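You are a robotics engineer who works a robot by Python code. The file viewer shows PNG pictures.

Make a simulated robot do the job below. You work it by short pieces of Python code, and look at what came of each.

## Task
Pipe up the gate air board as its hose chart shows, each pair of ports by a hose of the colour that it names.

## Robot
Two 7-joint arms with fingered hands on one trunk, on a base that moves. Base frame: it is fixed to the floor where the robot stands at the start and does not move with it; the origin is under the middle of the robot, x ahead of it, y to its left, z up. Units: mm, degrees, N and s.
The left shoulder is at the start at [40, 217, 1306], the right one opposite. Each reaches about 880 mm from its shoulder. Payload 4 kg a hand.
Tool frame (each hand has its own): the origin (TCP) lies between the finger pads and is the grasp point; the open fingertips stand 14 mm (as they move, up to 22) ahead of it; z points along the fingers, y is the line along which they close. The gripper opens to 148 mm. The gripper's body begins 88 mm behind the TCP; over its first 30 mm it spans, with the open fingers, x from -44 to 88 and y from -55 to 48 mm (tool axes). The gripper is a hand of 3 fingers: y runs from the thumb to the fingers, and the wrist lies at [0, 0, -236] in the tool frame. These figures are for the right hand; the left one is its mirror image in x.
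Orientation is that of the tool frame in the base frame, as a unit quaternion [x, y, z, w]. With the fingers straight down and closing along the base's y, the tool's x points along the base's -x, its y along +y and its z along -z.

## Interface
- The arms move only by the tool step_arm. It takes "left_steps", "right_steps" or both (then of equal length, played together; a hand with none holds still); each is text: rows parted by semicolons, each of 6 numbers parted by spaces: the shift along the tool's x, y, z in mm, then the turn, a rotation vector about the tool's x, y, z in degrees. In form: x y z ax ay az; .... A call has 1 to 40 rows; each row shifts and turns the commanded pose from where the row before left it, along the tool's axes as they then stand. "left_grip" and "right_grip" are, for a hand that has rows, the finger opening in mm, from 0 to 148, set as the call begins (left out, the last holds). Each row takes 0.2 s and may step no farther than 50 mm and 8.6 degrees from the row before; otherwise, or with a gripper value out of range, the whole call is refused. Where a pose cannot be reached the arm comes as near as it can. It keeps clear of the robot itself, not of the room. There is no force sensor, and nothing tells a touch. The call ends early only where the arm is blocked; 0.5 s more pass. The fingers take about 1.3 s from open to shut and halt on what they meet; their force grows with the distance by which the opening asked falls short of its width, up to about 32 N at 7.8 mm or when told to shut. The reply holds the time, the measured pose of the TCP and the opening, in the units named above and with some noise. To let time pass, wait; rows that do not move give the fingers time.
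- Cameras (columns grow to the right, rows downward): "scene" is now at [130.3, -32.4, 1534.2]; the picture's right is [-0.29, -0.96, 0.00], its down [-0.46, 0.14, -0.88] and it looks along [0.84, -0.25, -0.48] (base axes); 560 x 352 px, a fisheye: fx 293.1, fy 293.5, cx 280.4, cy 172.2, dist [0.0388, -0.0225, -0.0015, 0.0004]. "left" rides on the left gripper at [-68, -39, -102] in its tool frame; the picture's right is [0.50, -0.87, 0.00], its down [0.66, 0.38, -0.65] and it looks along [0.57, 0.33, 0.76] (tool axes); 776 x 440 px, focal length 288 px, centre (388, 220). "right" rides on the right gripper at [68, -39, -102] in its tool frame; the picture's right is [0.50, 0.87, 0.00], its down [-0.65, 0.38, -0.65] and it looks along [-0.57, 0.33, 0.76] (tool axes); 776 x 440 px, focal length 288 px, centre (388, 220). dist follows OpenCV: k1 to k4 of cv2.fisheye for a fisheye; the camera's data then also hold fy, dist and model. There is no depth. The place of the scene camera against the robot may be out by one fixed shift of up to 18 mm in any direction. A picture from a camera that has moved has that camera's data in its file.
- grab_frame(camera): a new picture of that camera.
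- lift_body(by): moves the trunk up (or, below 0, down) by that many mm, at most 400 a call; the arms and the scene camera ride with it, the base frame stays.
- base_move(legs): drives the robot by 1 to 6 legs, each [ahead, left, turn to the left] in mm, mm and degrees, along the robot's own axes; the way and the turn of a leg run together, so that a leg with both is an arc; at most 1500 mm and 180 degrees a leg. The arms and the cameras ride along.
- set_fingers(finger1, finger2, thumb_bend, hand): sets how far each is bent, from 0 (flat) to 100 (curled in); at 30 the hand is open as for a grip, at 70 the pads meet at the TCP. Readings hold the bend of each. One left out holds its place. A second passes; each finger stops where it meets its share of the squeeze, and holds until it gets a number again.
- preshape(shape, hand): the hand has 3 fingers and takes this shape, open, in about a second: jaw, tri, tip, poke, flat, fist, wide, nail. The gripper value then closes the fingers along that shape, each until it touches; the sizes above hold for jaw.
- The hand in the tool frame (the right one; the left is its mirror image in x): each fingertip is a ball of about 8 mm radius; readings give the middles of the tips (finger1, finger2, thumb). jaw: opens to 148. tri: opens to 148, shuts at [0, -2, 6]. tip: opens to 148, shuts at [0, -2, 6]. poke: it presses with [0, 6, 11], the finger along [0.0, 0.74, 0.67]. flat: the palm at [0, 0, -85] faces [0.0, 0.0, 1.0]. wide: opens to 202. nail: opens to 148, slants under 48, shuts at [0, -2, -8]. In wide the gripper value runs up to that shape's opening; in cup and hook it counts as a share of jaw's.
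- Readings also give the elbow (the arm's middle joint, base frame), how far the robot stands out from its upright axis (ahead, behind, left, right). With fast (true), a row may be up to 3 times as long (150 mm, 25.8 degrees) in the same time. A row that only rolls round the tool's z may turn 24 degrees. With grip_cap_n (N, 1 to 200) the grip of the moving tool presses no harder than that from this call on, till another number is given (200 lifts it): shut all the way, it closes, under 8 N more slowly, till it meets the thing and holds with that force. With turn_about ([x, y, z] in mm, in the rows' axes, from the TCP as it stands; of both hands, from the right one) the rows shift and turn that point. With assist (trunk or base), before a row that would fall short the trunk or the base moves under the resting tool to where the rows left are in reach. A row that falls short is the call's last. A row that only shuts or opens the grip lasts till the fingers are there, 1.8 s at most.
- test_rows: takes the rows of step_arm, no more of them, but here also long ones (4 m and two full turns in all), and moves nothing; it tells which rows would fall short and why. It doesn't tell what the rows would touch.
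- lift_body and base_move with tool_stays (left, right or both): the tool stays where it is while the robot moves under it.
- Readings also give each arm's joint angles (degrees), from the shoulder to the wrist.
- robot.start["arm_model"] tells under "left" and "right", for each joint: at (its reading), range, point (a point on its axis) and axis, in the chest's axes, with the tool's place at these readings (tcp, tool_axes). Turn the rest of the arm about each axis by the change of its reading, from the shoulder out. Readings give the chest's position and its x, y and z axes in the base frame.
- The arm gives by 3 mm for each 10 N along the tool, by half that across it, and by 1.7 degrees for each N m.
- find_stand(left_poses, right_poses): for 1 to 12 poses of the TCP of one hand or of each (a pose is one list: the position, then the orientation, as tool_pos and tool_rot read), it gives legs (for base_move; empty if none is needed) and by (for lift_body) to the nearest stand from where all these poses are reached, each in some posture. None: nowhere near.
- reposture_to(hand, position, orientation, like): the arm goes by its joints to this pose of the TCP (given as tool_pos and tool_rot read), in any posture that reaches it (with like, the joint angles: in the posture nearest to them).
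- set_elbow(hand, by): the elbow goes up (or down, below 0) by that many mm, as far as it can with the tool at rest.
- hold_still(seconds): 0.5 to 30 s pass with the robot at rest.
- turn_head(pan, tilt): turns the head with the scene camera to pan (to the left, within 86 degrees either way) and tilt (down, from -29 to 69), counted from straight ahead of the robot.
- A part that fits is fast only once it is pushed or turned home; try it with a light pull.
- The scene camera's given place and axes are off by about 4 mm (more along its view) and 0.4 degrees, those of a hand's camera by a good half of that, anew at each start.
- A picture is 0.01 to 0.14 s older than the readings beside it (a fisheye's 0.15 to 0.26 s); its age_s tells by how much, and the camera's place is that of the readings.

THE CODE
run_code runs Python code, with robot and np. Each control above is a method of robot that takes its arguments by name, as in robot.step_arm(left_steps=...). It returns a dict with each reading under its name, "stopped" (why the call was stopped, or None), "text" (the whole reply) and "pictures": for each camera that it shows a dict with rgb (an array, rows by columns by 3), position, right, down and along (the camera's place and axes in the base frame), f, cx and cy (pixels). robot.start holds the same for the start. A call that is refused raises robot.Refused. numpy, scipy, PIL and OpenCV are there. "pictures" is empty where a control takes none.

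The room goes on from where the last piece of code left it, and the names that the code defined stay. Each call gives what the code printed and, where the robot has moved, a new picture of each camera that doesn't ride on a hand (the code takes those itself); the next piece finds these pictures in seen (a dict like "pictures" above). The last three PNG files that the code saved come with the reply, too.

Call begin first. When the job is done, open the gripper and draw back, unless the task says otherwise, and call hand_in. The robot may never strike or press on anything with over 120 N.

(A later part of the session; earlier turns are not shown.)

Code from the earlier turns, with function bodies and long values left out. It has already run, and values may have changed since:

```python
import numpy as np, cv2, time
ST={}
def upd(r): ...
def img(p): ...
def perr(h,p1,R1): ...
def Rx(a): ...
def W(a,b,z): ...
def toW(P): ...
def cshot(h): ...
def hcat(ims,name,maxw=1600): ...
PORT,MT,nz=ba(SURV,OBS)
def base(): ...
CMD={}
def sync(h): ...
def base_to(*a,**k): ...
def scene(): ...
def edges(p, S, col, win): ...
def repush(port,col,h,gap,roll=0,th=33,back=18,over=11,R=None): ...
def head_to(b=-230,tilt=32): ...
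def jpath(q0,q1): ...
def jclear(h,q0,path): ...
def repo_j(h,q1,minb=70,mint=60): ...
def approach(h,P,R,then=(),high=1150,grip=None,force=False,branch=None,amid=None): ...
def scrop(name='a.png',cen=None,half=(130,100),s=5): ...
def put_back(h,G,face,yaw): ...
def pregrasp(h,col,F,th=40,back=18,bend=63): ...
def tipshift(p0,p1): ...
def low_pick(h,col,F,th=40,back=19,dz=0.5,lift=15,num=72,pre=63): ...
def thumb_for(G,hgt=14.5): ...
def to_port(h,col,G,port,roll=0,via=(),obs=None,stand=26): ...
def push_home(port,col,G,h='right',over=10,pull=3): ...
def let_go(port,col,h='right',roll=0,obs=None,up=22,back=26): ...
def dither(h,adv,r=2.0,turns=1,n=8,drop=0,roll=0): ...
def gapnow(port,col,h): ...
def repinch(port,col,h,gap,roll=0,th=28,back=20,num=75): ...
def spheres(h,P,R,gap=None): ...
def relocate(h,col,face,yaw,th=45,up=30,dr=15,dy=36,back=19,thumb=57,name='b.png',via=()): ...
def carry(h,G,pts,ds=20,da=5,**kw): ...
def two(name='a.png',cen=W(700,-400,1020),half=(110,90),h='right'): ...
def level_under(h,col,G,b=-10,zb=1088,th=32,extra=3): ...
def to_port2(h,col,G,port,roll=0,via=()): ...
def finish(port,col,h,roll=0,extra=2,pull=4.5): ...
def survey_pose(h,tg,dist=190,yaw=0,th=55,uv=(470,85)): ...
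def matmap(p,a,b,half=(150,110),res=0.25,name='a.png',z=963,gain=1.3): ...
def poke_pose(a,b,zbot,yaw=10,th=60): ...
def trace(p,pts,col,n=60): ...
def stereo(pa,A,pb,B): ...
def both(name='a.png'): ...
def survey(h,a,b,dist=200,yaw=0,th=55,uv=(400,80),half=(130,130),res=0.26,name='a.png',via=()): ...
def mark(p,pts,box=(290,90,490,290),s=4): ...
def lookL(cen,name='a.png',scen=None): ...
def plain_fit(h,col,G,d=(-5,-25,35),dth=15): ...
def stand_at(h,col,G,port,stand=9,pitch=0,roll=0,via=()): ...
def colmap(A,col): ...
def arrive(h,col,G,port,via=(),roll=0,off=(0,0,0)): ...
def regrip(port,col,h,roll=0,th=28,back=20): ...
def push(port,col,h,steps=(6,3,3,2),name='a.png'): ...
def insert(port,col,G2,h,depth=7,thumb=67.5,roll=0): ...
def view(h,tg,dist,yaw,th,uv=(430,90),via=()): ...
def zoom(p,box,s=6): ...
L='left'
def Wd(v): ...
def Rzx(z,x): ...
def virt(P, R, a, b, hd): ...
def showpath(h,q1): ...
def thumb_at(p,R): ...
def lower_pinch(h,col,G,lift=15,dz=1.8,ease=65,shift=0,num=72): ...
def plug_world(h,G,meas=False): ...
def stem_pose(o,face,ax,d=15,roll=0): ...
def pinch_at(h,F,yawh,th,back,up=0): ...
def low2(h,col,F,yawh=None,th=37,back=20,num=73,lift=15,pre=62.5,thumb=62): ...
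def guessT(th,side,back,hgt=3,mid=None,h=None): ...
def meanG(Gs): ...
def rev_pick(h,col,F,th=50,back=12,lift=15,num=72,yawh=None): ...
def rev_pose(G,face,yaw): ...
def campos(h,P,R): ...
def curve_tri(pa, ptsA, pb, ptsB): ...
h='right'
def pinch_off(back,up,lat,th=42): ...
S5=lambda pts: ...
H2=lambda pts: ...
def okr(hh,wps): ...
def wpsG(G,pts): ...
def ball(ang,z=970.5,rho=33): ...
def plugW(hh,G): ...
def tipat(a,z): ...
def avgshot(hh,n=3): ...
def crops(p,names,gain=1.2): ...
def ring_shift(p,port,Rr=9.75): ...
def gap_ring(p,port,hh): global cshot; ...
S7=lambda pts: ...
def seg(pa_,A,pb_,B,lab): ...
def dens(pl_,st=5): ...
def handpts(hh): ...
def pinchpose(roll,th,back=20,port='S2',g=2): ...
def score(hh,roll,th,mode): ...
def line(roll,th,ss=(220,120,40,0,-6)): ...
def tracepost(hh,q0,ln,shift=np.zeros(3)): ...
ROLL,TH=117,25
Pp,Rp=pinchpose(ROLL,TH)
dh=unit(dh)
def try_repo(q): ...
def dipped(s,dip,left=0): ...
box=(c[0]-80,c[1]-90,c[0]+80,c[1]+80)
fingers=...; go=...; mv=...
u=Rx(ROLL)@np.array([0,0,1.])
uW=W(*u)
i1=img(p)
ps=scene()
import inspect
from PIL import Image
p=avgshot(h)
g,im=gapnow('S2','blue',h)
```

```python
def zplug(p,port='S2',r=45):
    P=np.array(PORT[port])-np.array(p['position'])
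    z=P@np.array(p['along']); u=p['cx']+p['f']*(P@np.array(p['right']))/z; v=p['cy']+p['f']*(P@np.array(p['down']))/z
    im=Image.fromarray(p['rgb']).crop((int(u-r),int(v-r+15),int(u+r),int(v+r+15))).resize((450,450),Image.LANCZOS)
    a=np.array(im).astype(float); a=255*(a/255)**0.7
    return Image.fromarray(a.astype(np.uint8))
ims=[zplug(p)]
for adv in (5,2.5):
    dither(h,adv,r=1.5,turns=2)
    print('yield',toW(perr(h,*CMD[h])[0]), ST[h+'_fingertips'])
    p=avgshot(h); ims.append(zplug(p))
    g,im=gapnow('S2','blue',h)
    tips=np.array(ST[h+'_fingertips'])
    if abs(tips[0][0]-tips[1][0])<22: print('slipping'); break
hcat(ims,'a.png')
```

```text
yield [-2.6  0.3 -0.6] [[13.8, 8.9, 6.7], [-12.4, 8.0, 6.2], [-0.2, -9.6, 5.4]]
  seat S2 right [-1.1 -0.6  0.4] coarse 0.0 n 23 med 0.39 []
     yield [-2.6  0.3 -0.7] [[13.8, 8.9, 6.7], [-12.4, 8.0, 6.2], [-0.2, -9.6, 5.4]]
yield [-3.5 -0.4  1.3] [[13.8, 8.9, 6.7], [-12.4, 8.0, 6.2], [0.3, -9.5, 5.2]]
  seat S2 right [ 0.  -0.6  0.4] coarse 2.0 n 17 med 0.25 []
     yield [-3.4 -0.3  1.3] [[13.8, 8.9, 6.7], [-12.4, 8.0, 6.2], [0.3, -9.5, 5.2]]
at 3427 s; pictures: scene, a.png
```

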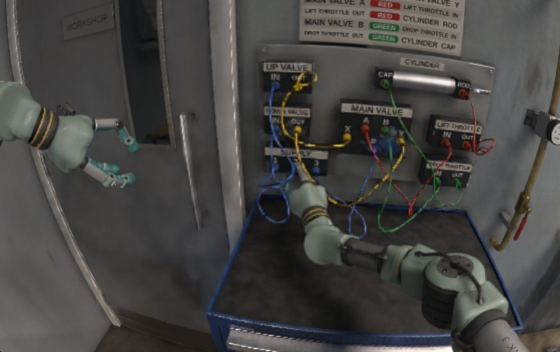

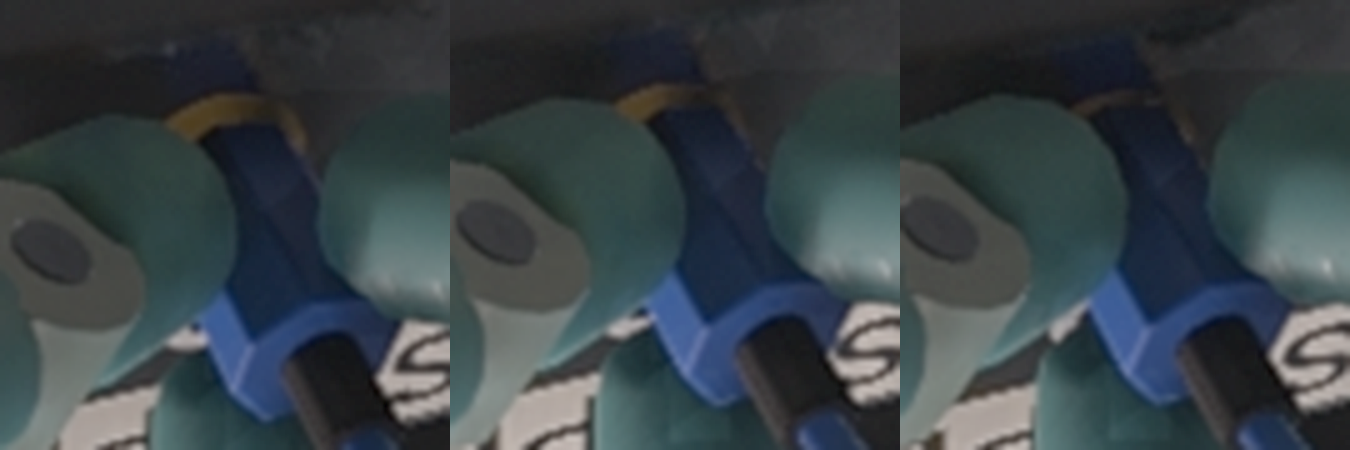

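```python
ims=[zplug(p)]
dither(h,2.2,r=1.2,turns=1)
e=toW(perr(h,*CMD[h])[0]); print('yield',e, ST[h+'_fingertips'])
p=avgshot(h); ims.append(zplug(p))
g,im=gapnow('S2','blue',h)
mv(h,(min(e[0],0)-1.5-2.5,0,0),ds=3,free=False,quiet=True)
print('pull yield',toW(perr(h,*CMD[h])[0]), ST[h+'_fingertips'])
p=avgshot(h); ims.append(zplug(p))
g,im=gapnow('S2','blue',h)
hcat(ims,'a.png')
```

```text
yield [-5.3  1.9  2.3] [[11.2, 7.8, 6.5], [-12.3, 6.5, 5.8], [0.3, -12.8, 6.0]]
  seat S2 right [ 0.2 -0.6  0.3] coarse 0.0 n 20 med 0.23 []
     yield [-5.3  1.8  2.2] [[11.2, 7.8, 6.5], [-12.3, 6.5, 5.8], [0.3, -12.8, 6.0]]
pull yield [1.8 0.8 1.2] [[12.7, 8.1, 6.0], [-12.9, 6.3, 5.4], [0.3, -12.8, 6.0]]
  seat S2 right [ 0.5 -0.7  0.1] coarse 1.0 n 23 med 0.21 []
     yield [1.5 0.6 1.3] [[12.7, 8.1, 6.0], [-12.6, 4.6, 5.7], [0.8, -12.7, 7.2]]
at 3435 s; pictures: scene, a.png
```

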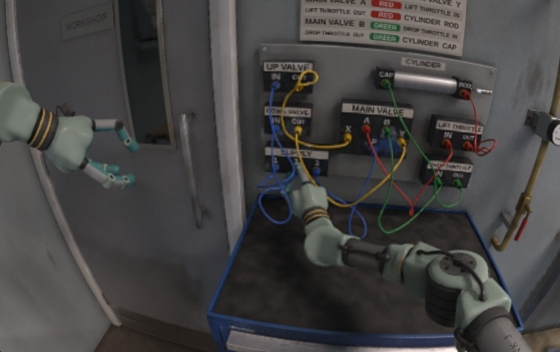

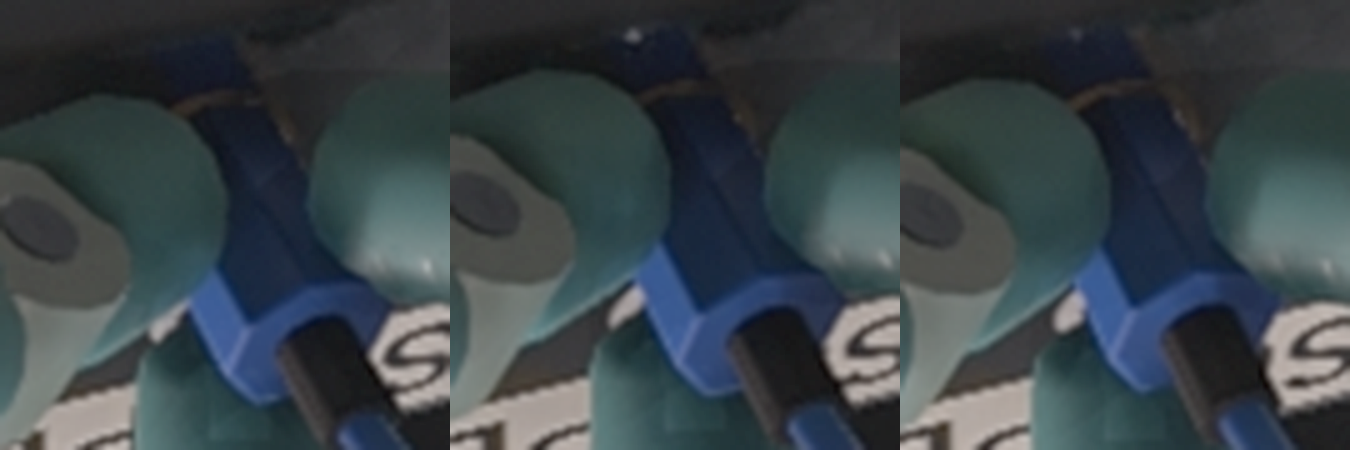

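```python
mv(h,(4.5,0,0),ds=3,free=False,quiet=True)
print('yield',toW(perr(h,*CMD[h])[0]))
mv(h,(-2.0,0,0),ds=3,free=False,quiet=True)
print('yield',toW(perr(h,*CMD[h])[0]))
fingers(h,62,62,65)
print(toW(CMD[h][0]),toW(Pp))
go(h,Pp+W(-8,0,0)+7*uW,Rp,ds=6,free=False,quiet=True); print(perr(h,*CMD[h]))
go(h,Pp+W(-32,0,0)+11*uW,Rp,ds=8,free=False,quiet=True); print(perr(h,*CMD[h]))
p=avgshot(h)
Image.fromarray(p['rgb']).resize((1552,880),Image.LANCZOS).save('a.png')
hcat([zplug(p,n) for n in ('S3','S2','S1')],'b.png')
```

```text
yield [-2.2  0.5  1.2]
yield [-0.3  0.7  1.1]
right bend [62.0, 62.0, 65.0] tips [[19.3, 11.1, 6.1], [-21.1, 10.3, 5.4], [0.2, -19.0, 6.9]]
[ 827.1  -38.  1101.5] [ 823.   -37.3 1101.7]
(array([1.3, 0.8, 0.5]), array([-0. , -0.2,  0.1]))
(array([1.6, 0.8, 3. ]), array([ 0., -0., -0.]))
at 3441 s; pictures: scene, a.png, b.png
```

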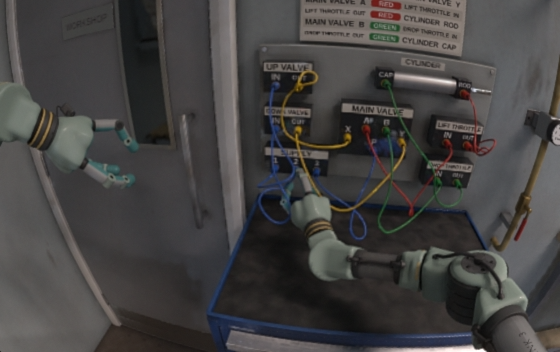

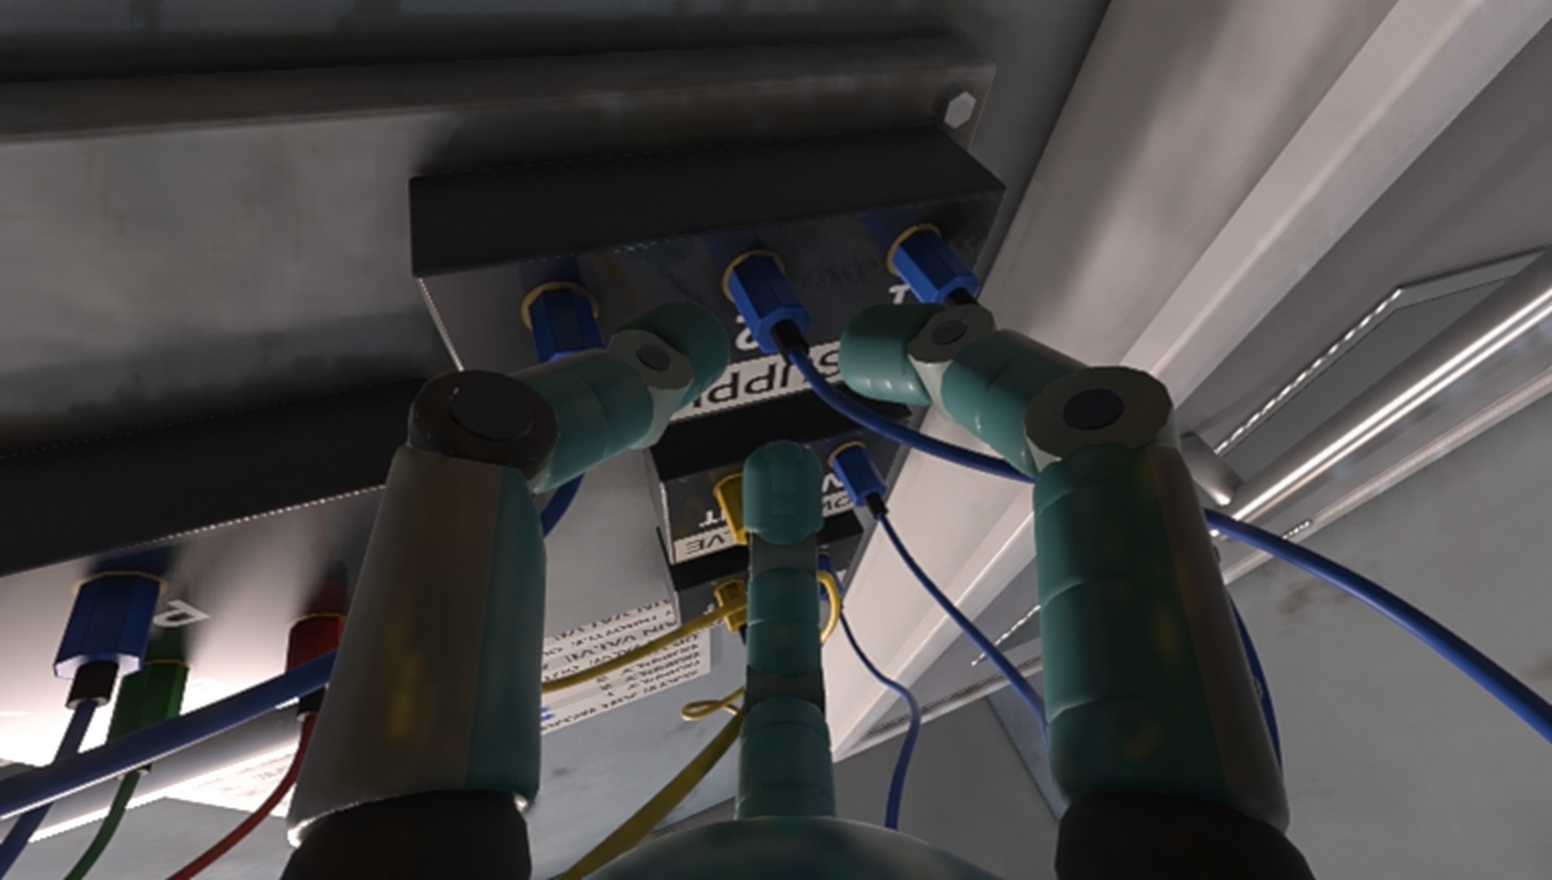

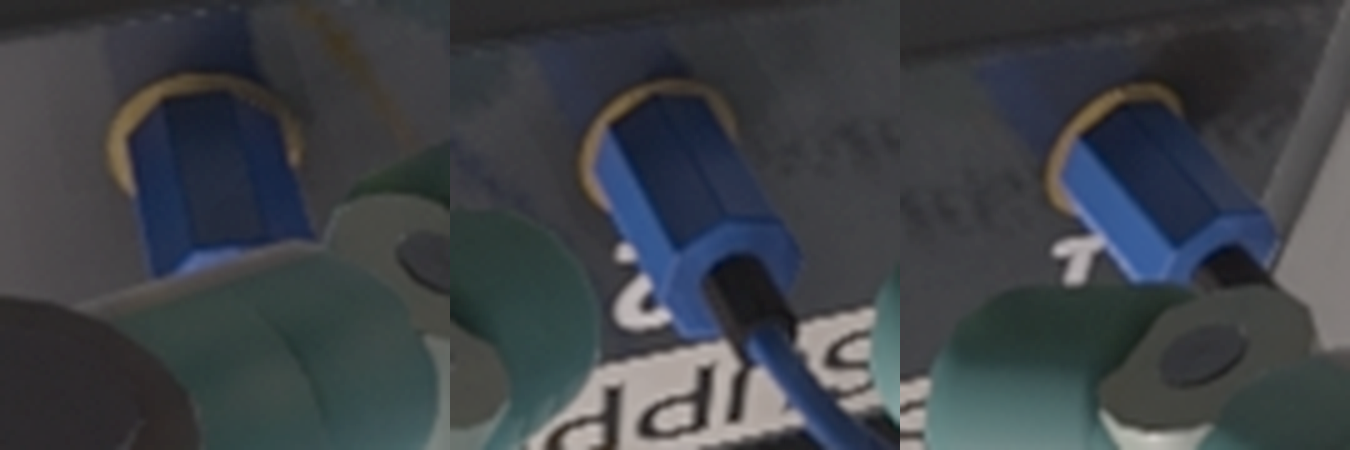

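```python
for n in ('S1','S2','S3'):
    try: gap_ring(p,n,h)
    except Exception as e: print(n,e)
r=robot.hold_still(seconds=0.5); upd(r)
print(perr(h,*CMD[h]))
s=robot.grab_frame(camera='scene')['pictures']['scene']
Image.fromarray(s['rgb']).crop((230,110,420,280)).resize((1140,1020),Image.LANCZOS).save('a.png')
```

```text
S1    gap 1.43  ring shift [-3.7 -0.1] n 31 med 0.12  dist 201 | S1 right [-1.4  0.3 -0.5] coarse 1.0 n 49 med 0.17 []
S2    gap 0.82  ring shift [-4.2 -0.4] n 27 med 0.18  dist 177 | S2 right [-0.8  0.3 -0.1] coarse 0.0 n 60 med 0.20 []
S3    gap 0.22  ring shift [-4.4 -0.4] n 23 med 0.07  dist 168 | S3 right [-0.2 -0.2  0.2] coarse 1.0 n 52 med 0.17 []
(array([1.5, 1.1, 2.9]), array([ 0.1, -0. ,  0.1]))
at 3442 s; pictures: scene, a.png
```

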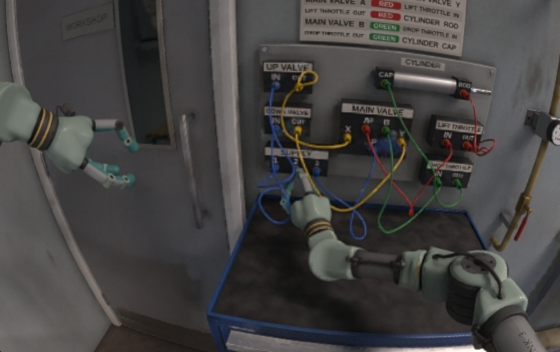

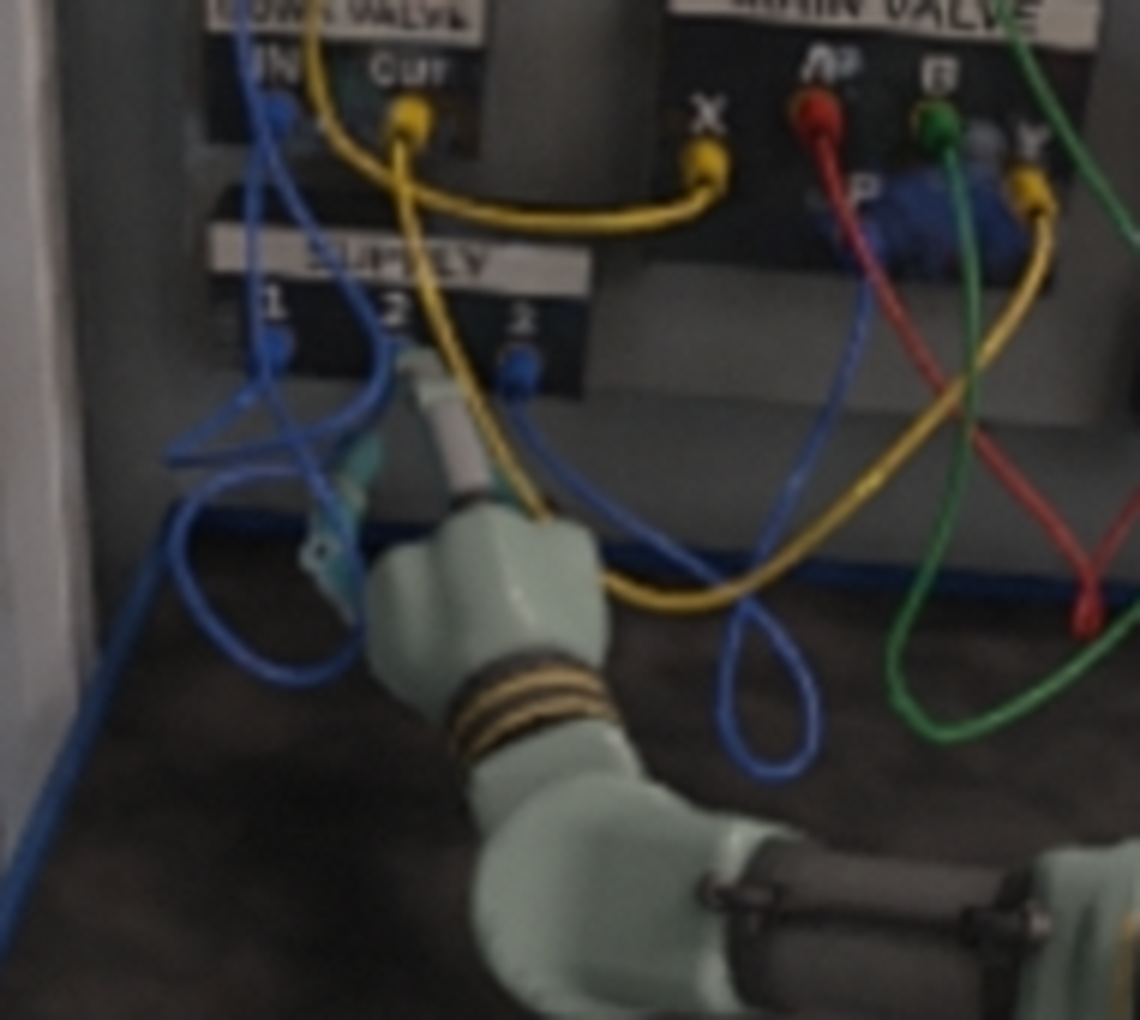

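```python
print([k for k in ST.keys()])
print(ST.get(h+'_joints'))
for s_,d_,l_ in ((50,5,0),):
    P,R=dipped(s_,d_,l_)
    print(toW(P),toW(CMD[h][0]))
    go(h,P,R,ds=8,free=False,quiet=True); print(perr(h,*CMD[h]))
p=avgshot(h,1)
Image.fromarray(p['rgb']).resize((1552,880),Image.LANCZOS).save('b.png')
s=robot.grab_frame(camera='scene')['pictures']['scene']
Image.fromarray(s['rgb']).crop((230,110,420,280)).resize((950,850),Image.LANCZOS).save('a.png')
```

```text
['stopped', 'time', 'left_tool_pos', 'left_tool_rot', 'left_finger_gap', 'left_shape', 'left_bend', 'left_fingertips', 'left_joint angles', 'left_elbow', 'right_tool_pos', 'right_tool_rot', 'right_finger_gap', 'right_shape', 'right_bend', 'right_fingertips', 'right_joint angles', 'right_elbow', 'trunk travel left (down, up)', 'robot x, y, heading', 'stands out', 'chest position', 'chest axes', 'head pan, tilt', "left joints allow a turn about the tool's z of", 'taken', "right joints allow a turn about the tool's z of", 'left hand out of reach, approached as far as the arm can', 'right hand out of reach, approached as far as the arm can']
None
[ 777.7  -56.1 1096.8] [ 791.   -47.1 1096.7]
(array([0.9, 1. , 0.6]), array([ 0.2, -0.2,  0.2]))
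at 3443 s; pictures: scene, b.png, a.png
```

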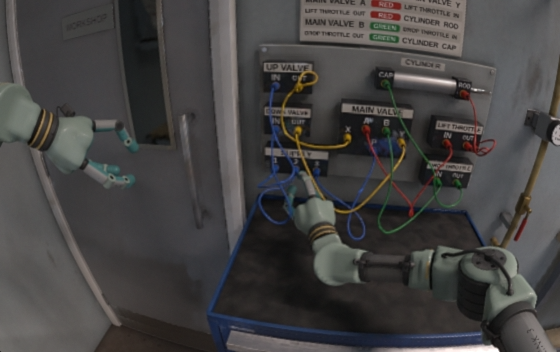

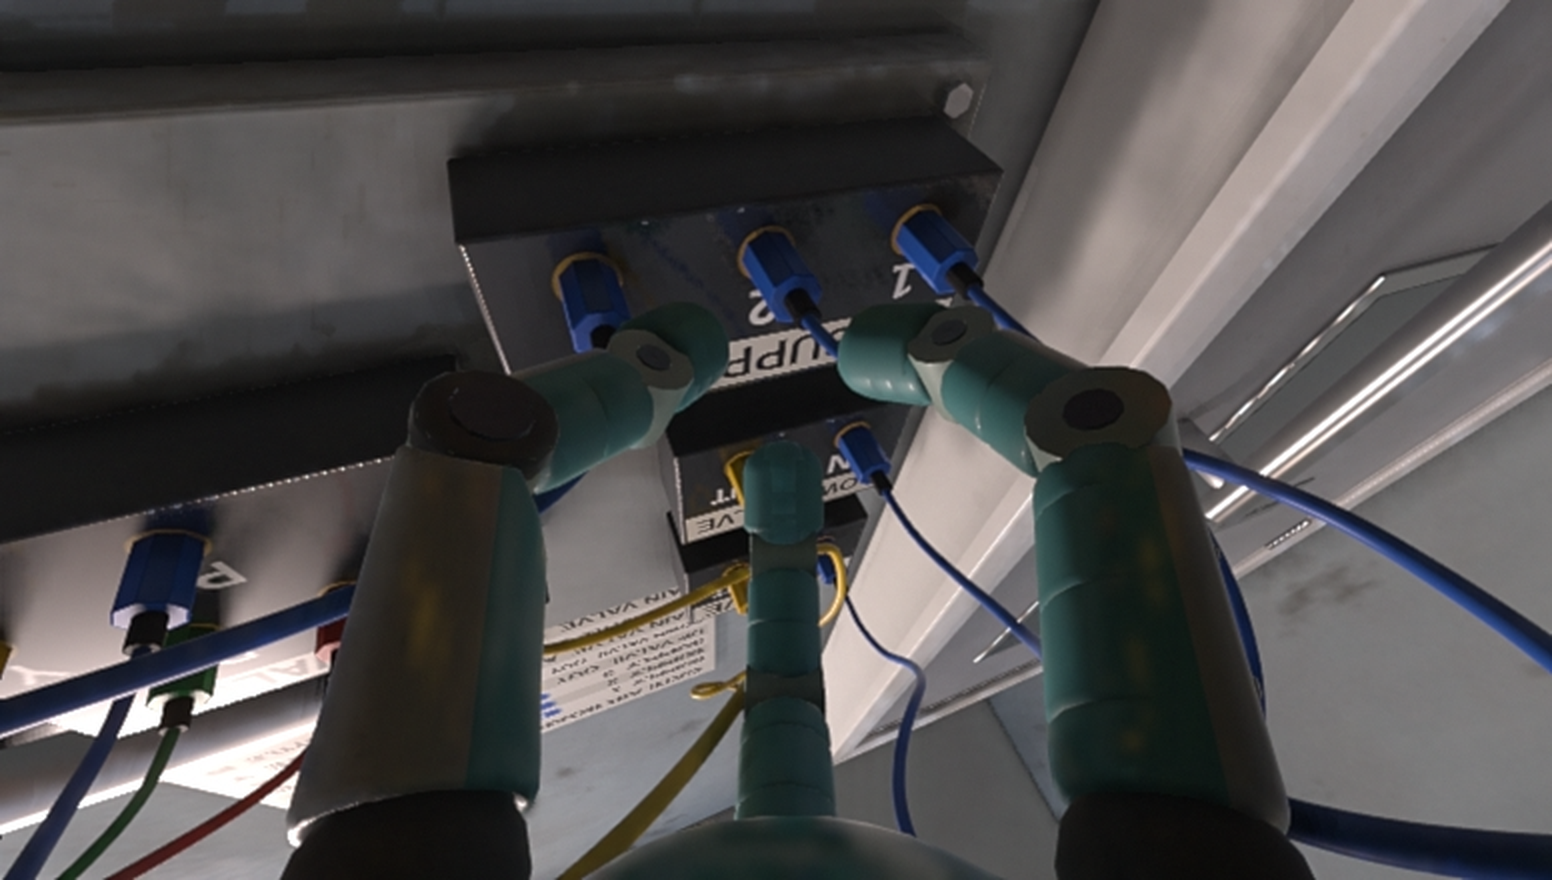

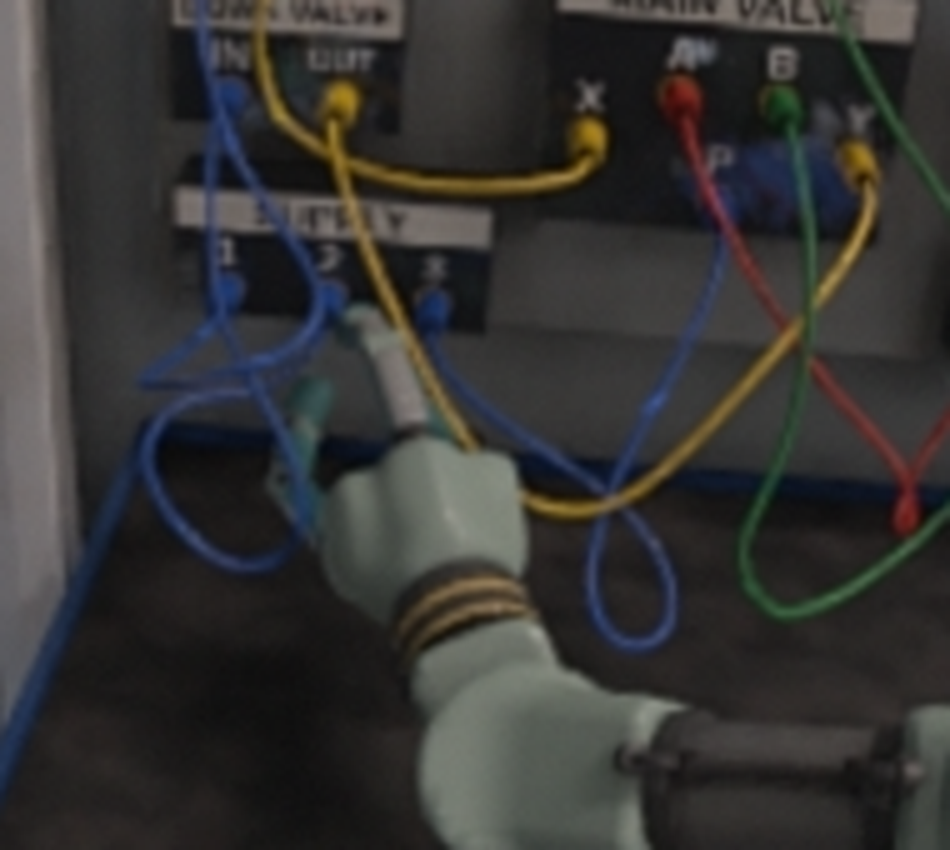

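```python
def look(n1='a.png',n2='b.png'):
    p=avgshot(h,1)
    Image.fromarray(p['rgb']).resize((1164,660),Image.LANCZOS).save(n2)
    s=robot.grab_frame(camera='scene')['pictures']['scene']
    Image.fromarray(s['rgb']).crop((230,110,420,280)).resize((950,850),Image.LANCZOS).save(n1)
    return p
for s_,d_,l_ in ((75,10,3),(95,14,5)):
    P,R=dipped(s_,d_,l_)
    go(h,P,R,ds=8,free=False,quiet=True); print(perr(h,*CMD[h]))
p=look()
```

```text
(array([ 0.2, -0.9,  1. ]), array([ 0.5, -0.1, -0. ]))
(array([0.4, 1.8, 1.3]), array([ 0.1, -0.2, -0.2]))
at 3447 s; pictures: scene, b.png, a.png
```

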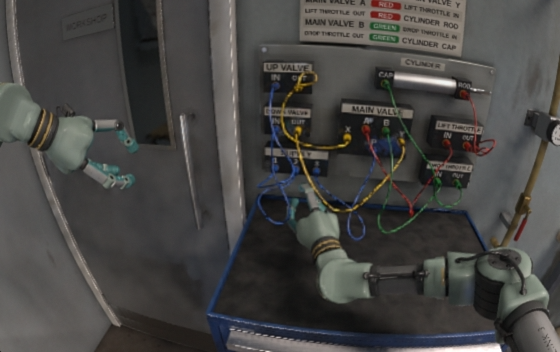

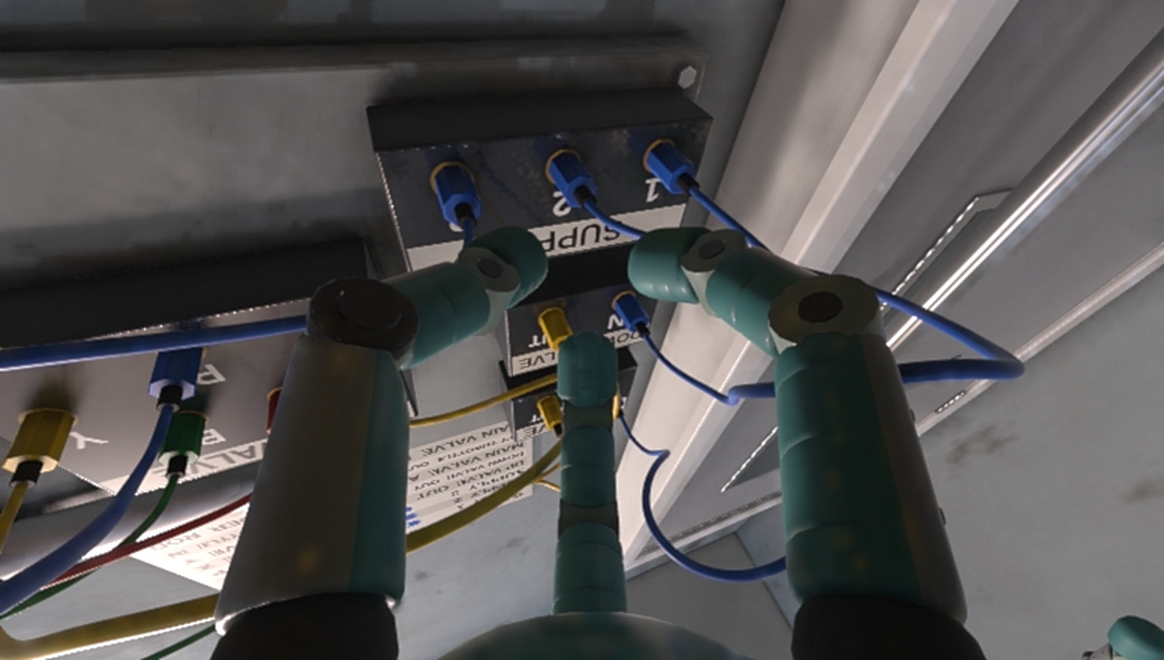

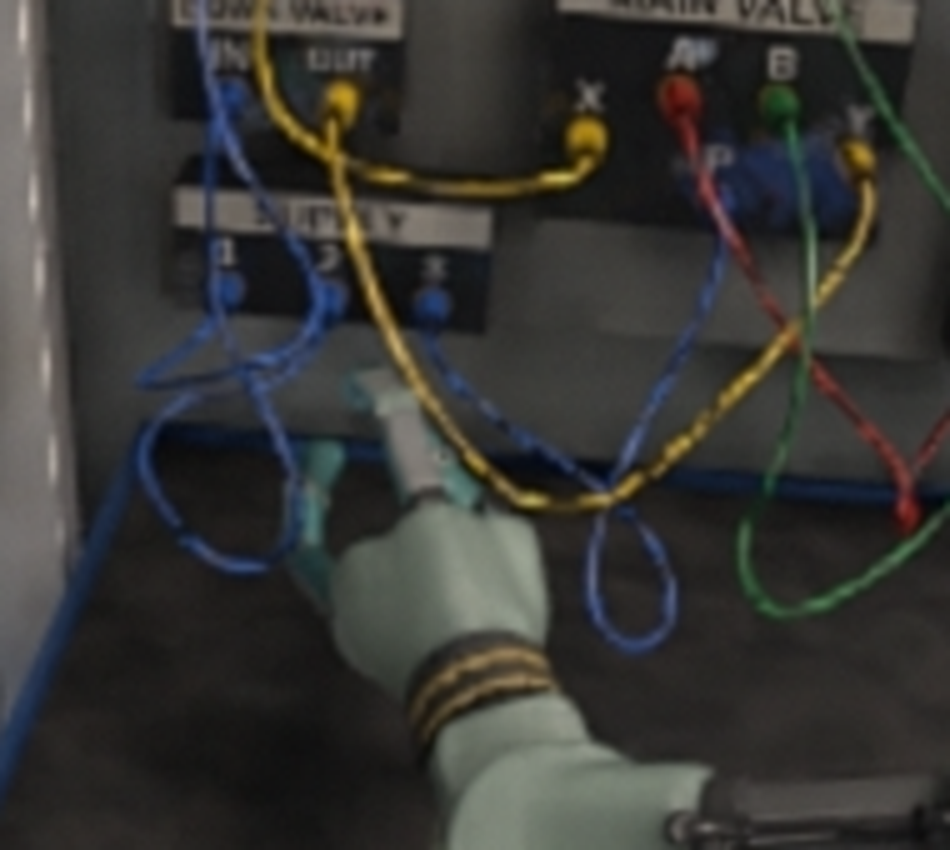

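```python
for s_,d_,l_ in ((115,16,6),(140,16,8),(165,15,8)):
    P,R=dipped(s_,d_,l_)
    go(h,P,R,ds=10,free=False,quiet=True); e=perr(h,*CMD[h]); print(e)
    if np.linalg.norm(e[0])>4 or np.linalg.norm(e[1])>1.5: print('!! drag'); break
p=look()
```

```text
(array([0.8, 0.8, 0.7]), array([ 0.1, -0.1,  0. ]))
(array([0.3, 0.1, 0.7]), array([ 0.1, -0.1,  0. ]))
(array([-0.5,  0.1,  0.2]), array([-0. ,  0.1,  0. ]))
at 3450 s; pictures: scene, b.png, a.png
```

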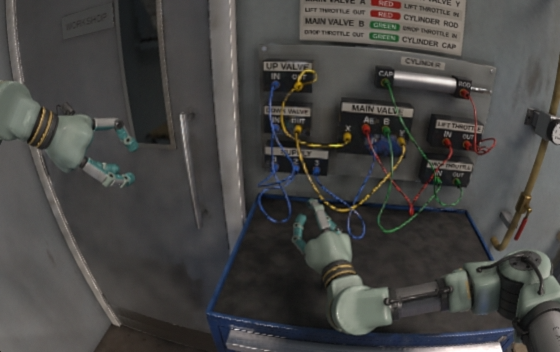

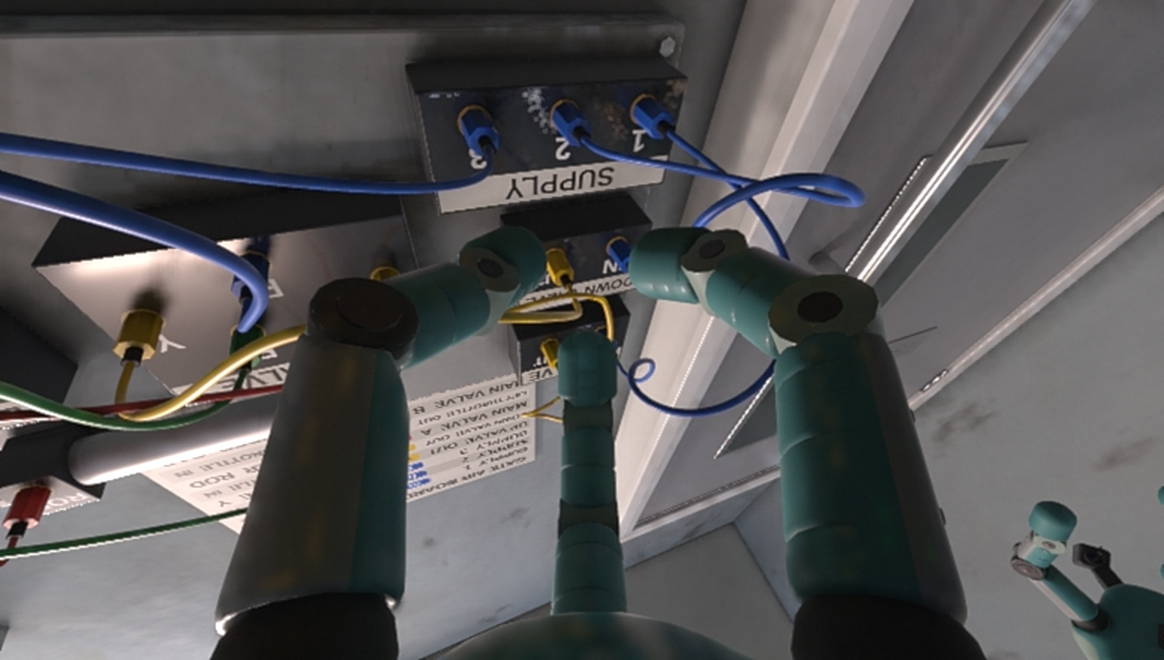

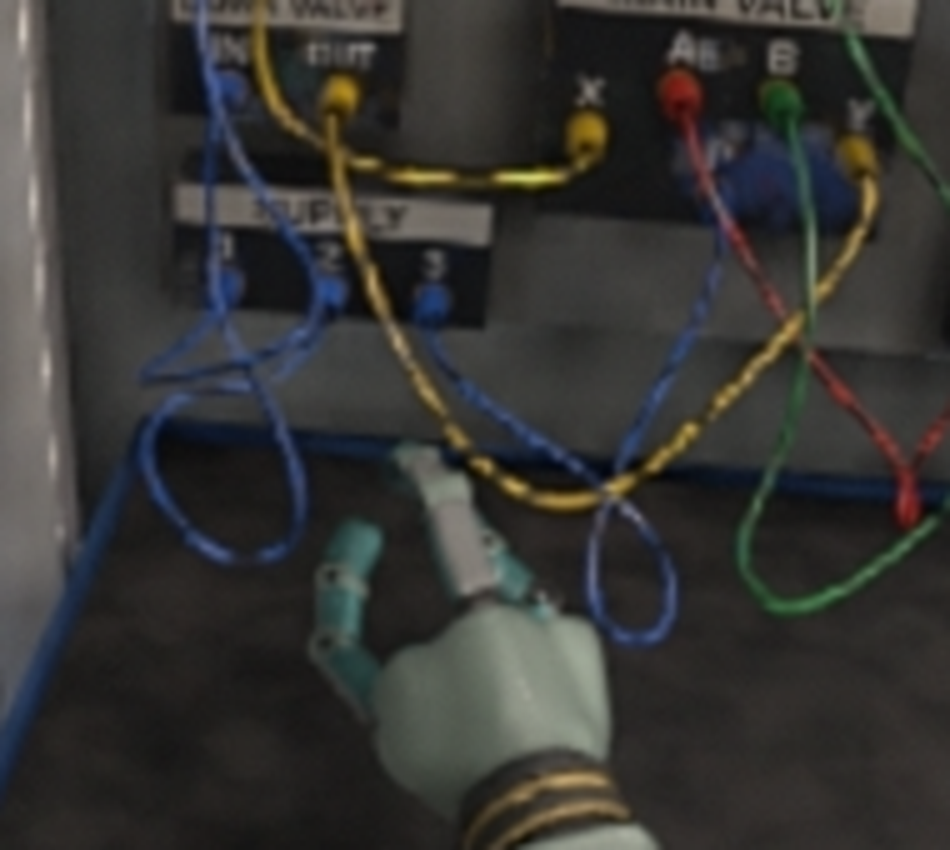

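```python
P,R=dipped(190,14,8); go(h,P,R,ds=12,free=False,quiet=True); print(perr(h,*CMD[h]))
go(h,Pp+200*dh+W(0,0,6),Rp,ds=12,free=False,quiet=True); print(perr(h,*CMD[h]))
print(toW(CMD[h][0]), ST[h+'_joint angles'], toW(np.array(ST[h+'_elbow'])))
r=robot.hold_still(seconds=1.0); upd(r)
p=avgshot(h,3)
Image.fromarray(p['rgb']).resize((1552,880),Image.LANCZOS).save('b.png')
```

```text
(array([-1.2, -0. ,  1.2]), array([ 0.4,  0.1, -0. ]))
(array([-0.1,  0.6, -0.6]), array([ 0., -0., -0.]))
[ 638.3 -114.  1107.7] [79.9, 22.4, -109.3, 112.4, 118.0, 91.6, -161.4] [ 412.5 -465.7 1153.8]
at 3455 s; pictures: scene, b.png
```

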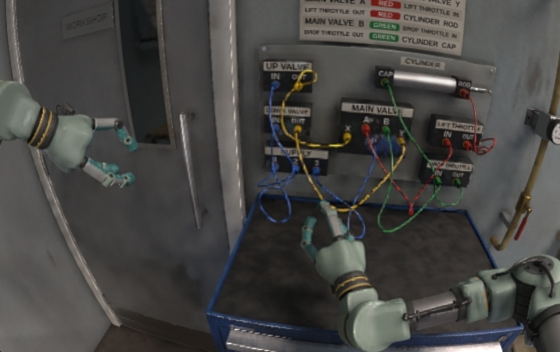

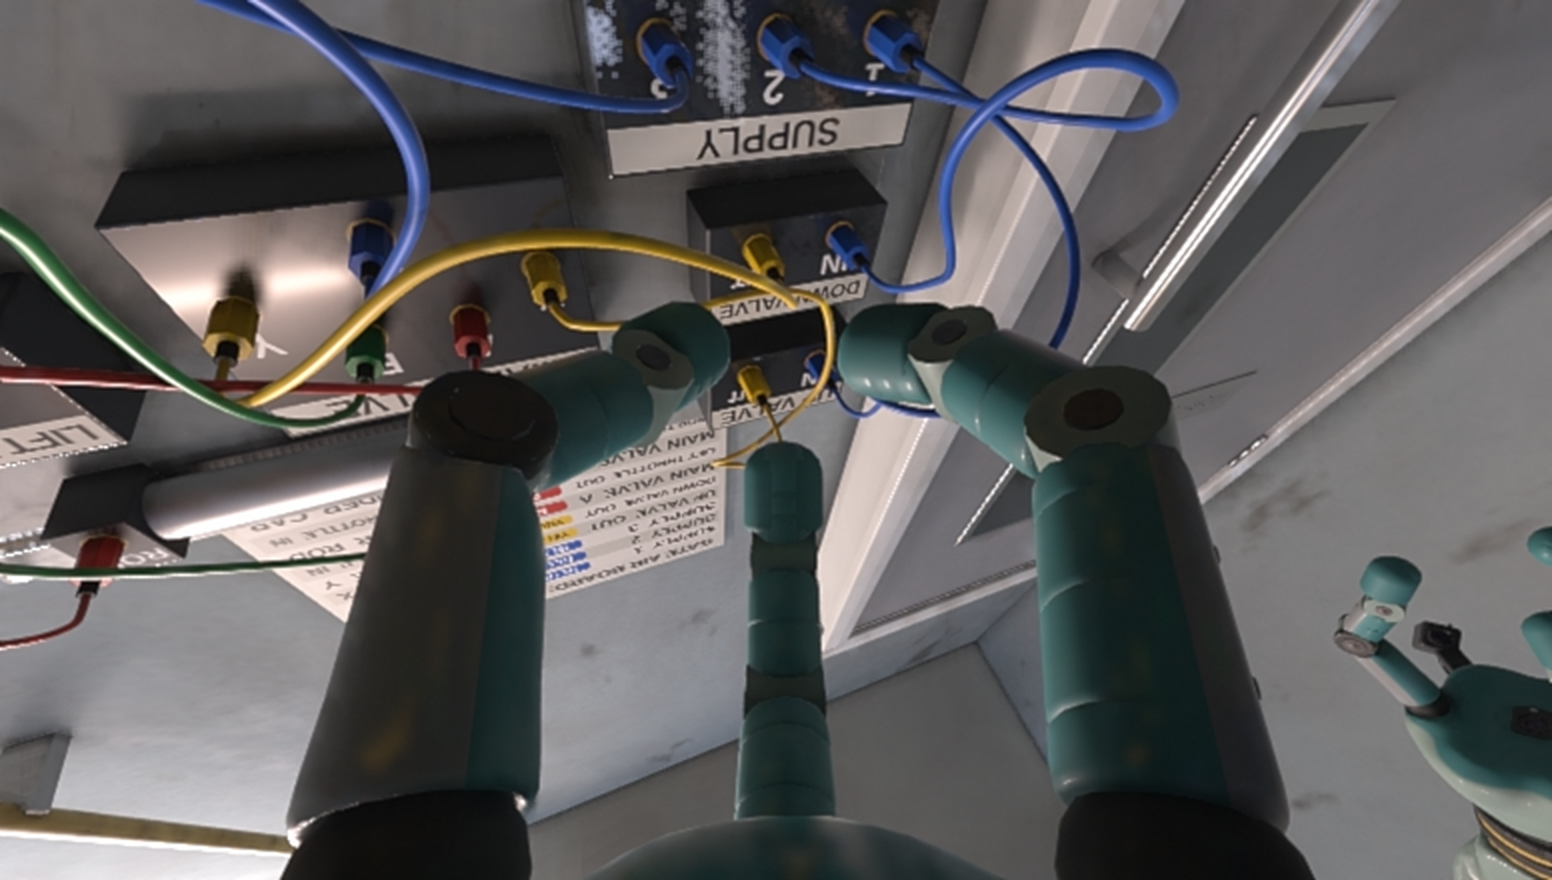

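```python
p=avgshot(h,5)
def zc(p,port,r=22):
    P=np.array(PORT[port])-np.array(p['position'])
    z=P@np.array(p['along']); u=p['cx']+p['f']*(P@np.array(p['right']))/z; v=p['cy']+p['f']*(P@np.array(p['down']))/z
    im=Image.fromarray(p['rgb']).crop((int(u-r),int(v-r+6),int(u+r),int(v+r+6))).resize((300,300),Image.LANCZOS)
    a=np.array(im).astype(float); a=255*(a/255)**0.7
    im=Image.fromarray(a.astype(np.uint8))
    from PIL import ImageDraw
    ImageDraw.Draw(im).text((4,4),port,fill=(255,255,255))
    return im
names=['S1','S2','S3','DIN','DOUT','UOUT','X','A','B','P','Y','ROD']
sheet=Image.new('RGB',(1200,900))
for i,n in enumerate(names): sheet.paste(zc(p,n),(300*(i%4),300*(i//4)))
sheet.save('a.png')
```

```text
at 3457 s; pictures: scene, a.png
```

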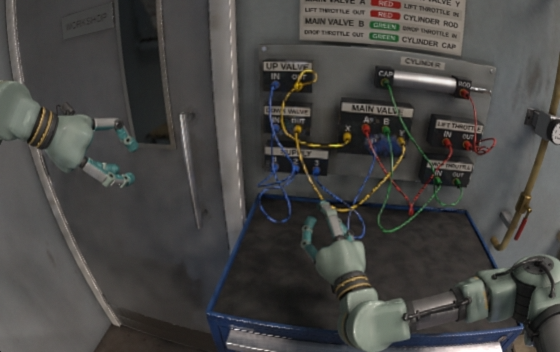

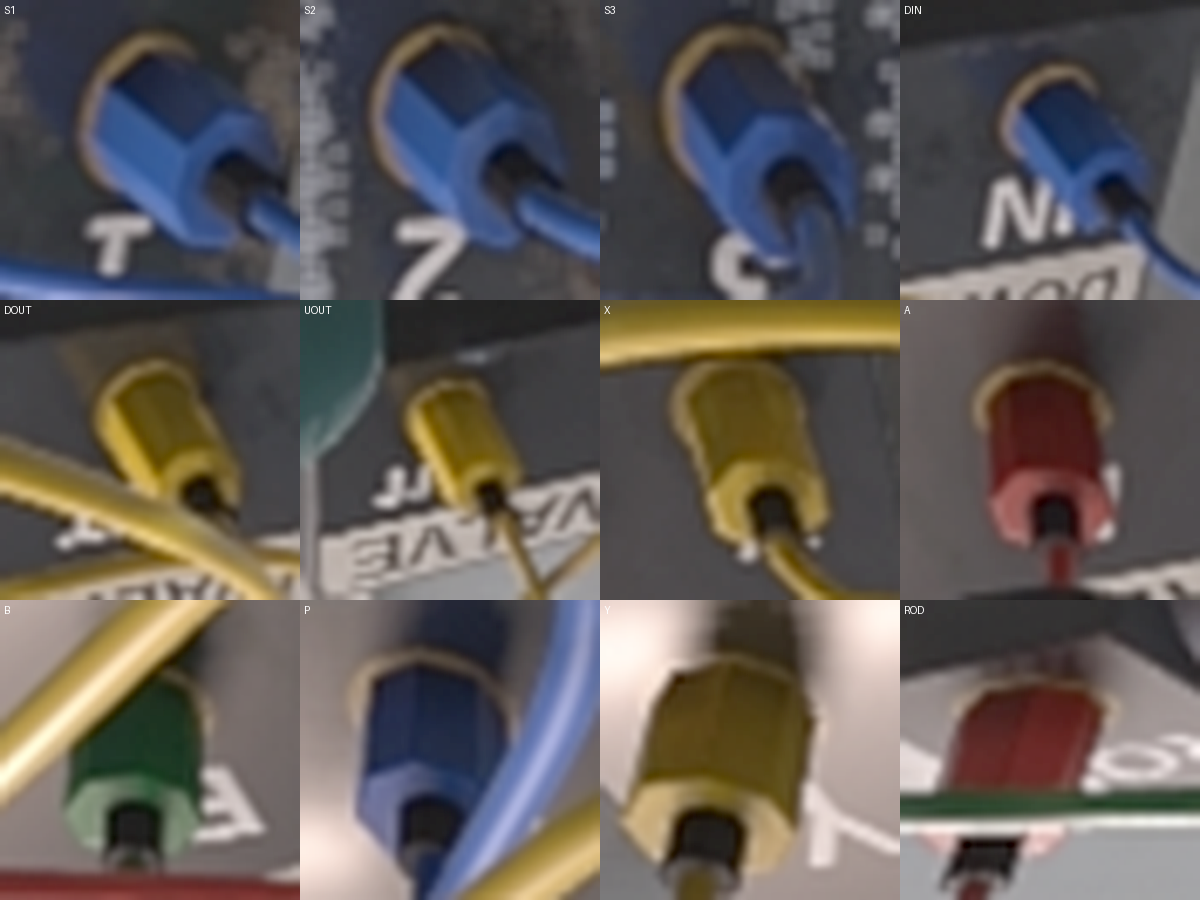

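```python
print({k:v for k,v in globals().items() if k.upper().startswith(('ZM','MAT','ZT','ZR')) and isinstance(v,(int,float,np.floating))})
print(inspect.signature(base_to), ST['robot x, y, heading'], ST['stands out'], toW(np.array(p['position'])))
base_to(-30,-146,0); sync(L); sync(h)
print(toW(CMD[h][0]))
mv(h,(0,0,40),ds=15,quiet=True); print(perr(h,*CMD[h]))
base_to(-120,-155,0); sync(L); sync(h)
print(toW(CMD[h][0]),toW(CMD[L][0]), ST['stopped'])
```

```text
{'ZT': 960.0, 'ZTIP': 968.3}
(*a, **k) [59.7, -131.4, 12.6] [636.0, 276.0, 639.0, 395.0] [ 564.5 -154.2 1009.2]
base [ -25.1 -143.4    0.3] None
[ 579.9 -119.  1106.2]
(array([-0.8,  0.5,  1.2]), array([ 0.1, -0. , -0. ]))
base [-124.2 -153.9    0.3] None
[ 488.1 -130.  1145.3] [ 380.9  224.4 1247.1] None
at 3463 s; pictures: scene
```

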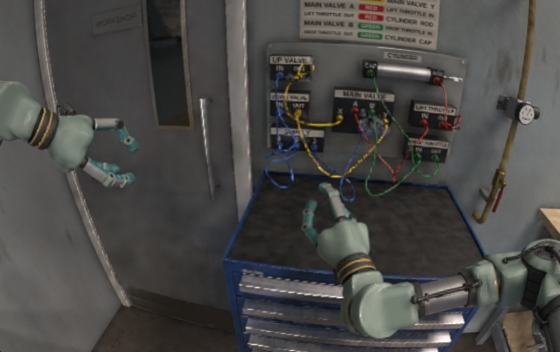

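```python
fingers(h,30,30,30); fingers(L,30,30,30)
print(ST['head pan, tilt'])
r=robot.turn_head(pan=-15,tilt=12); upd(r)
r=robot.hold_still(seconds=4); upd(r)
fr=[robot.grab_frame(camera='scene')['pictures']['scene']['rgb'].astype(float) for _ in range(6)]
m=np.mean(fr,0).astype(np.uint8)
Image.fromarray(m).resize((1120,704),Image.LANCZOS).save('a.png')
Image.fromarray(m).crop((160,20,420,290)).resize((1300,1350),Image.LANCZOS).save('b.png')
print(ST['left_finger_gap'], ST['right_finger_gap'])
```

```text
right bend [31.0, 31.0, 31.0] tips [[69.1, 38.8, 6.2], [-69.9, 40.2, 7.6], [0.3, -80.7, 7.3]]
left bend [30.0, 30.0, 30.0] tips [[-70.6, 41.3, 5.4], [70.9, 41.6, 6.5], [-0.8, -82.1, 6.2]]
[9.2, 28.0]
126.6 127.2
at 3471 s; pictures: scene, a.png, b.png
```

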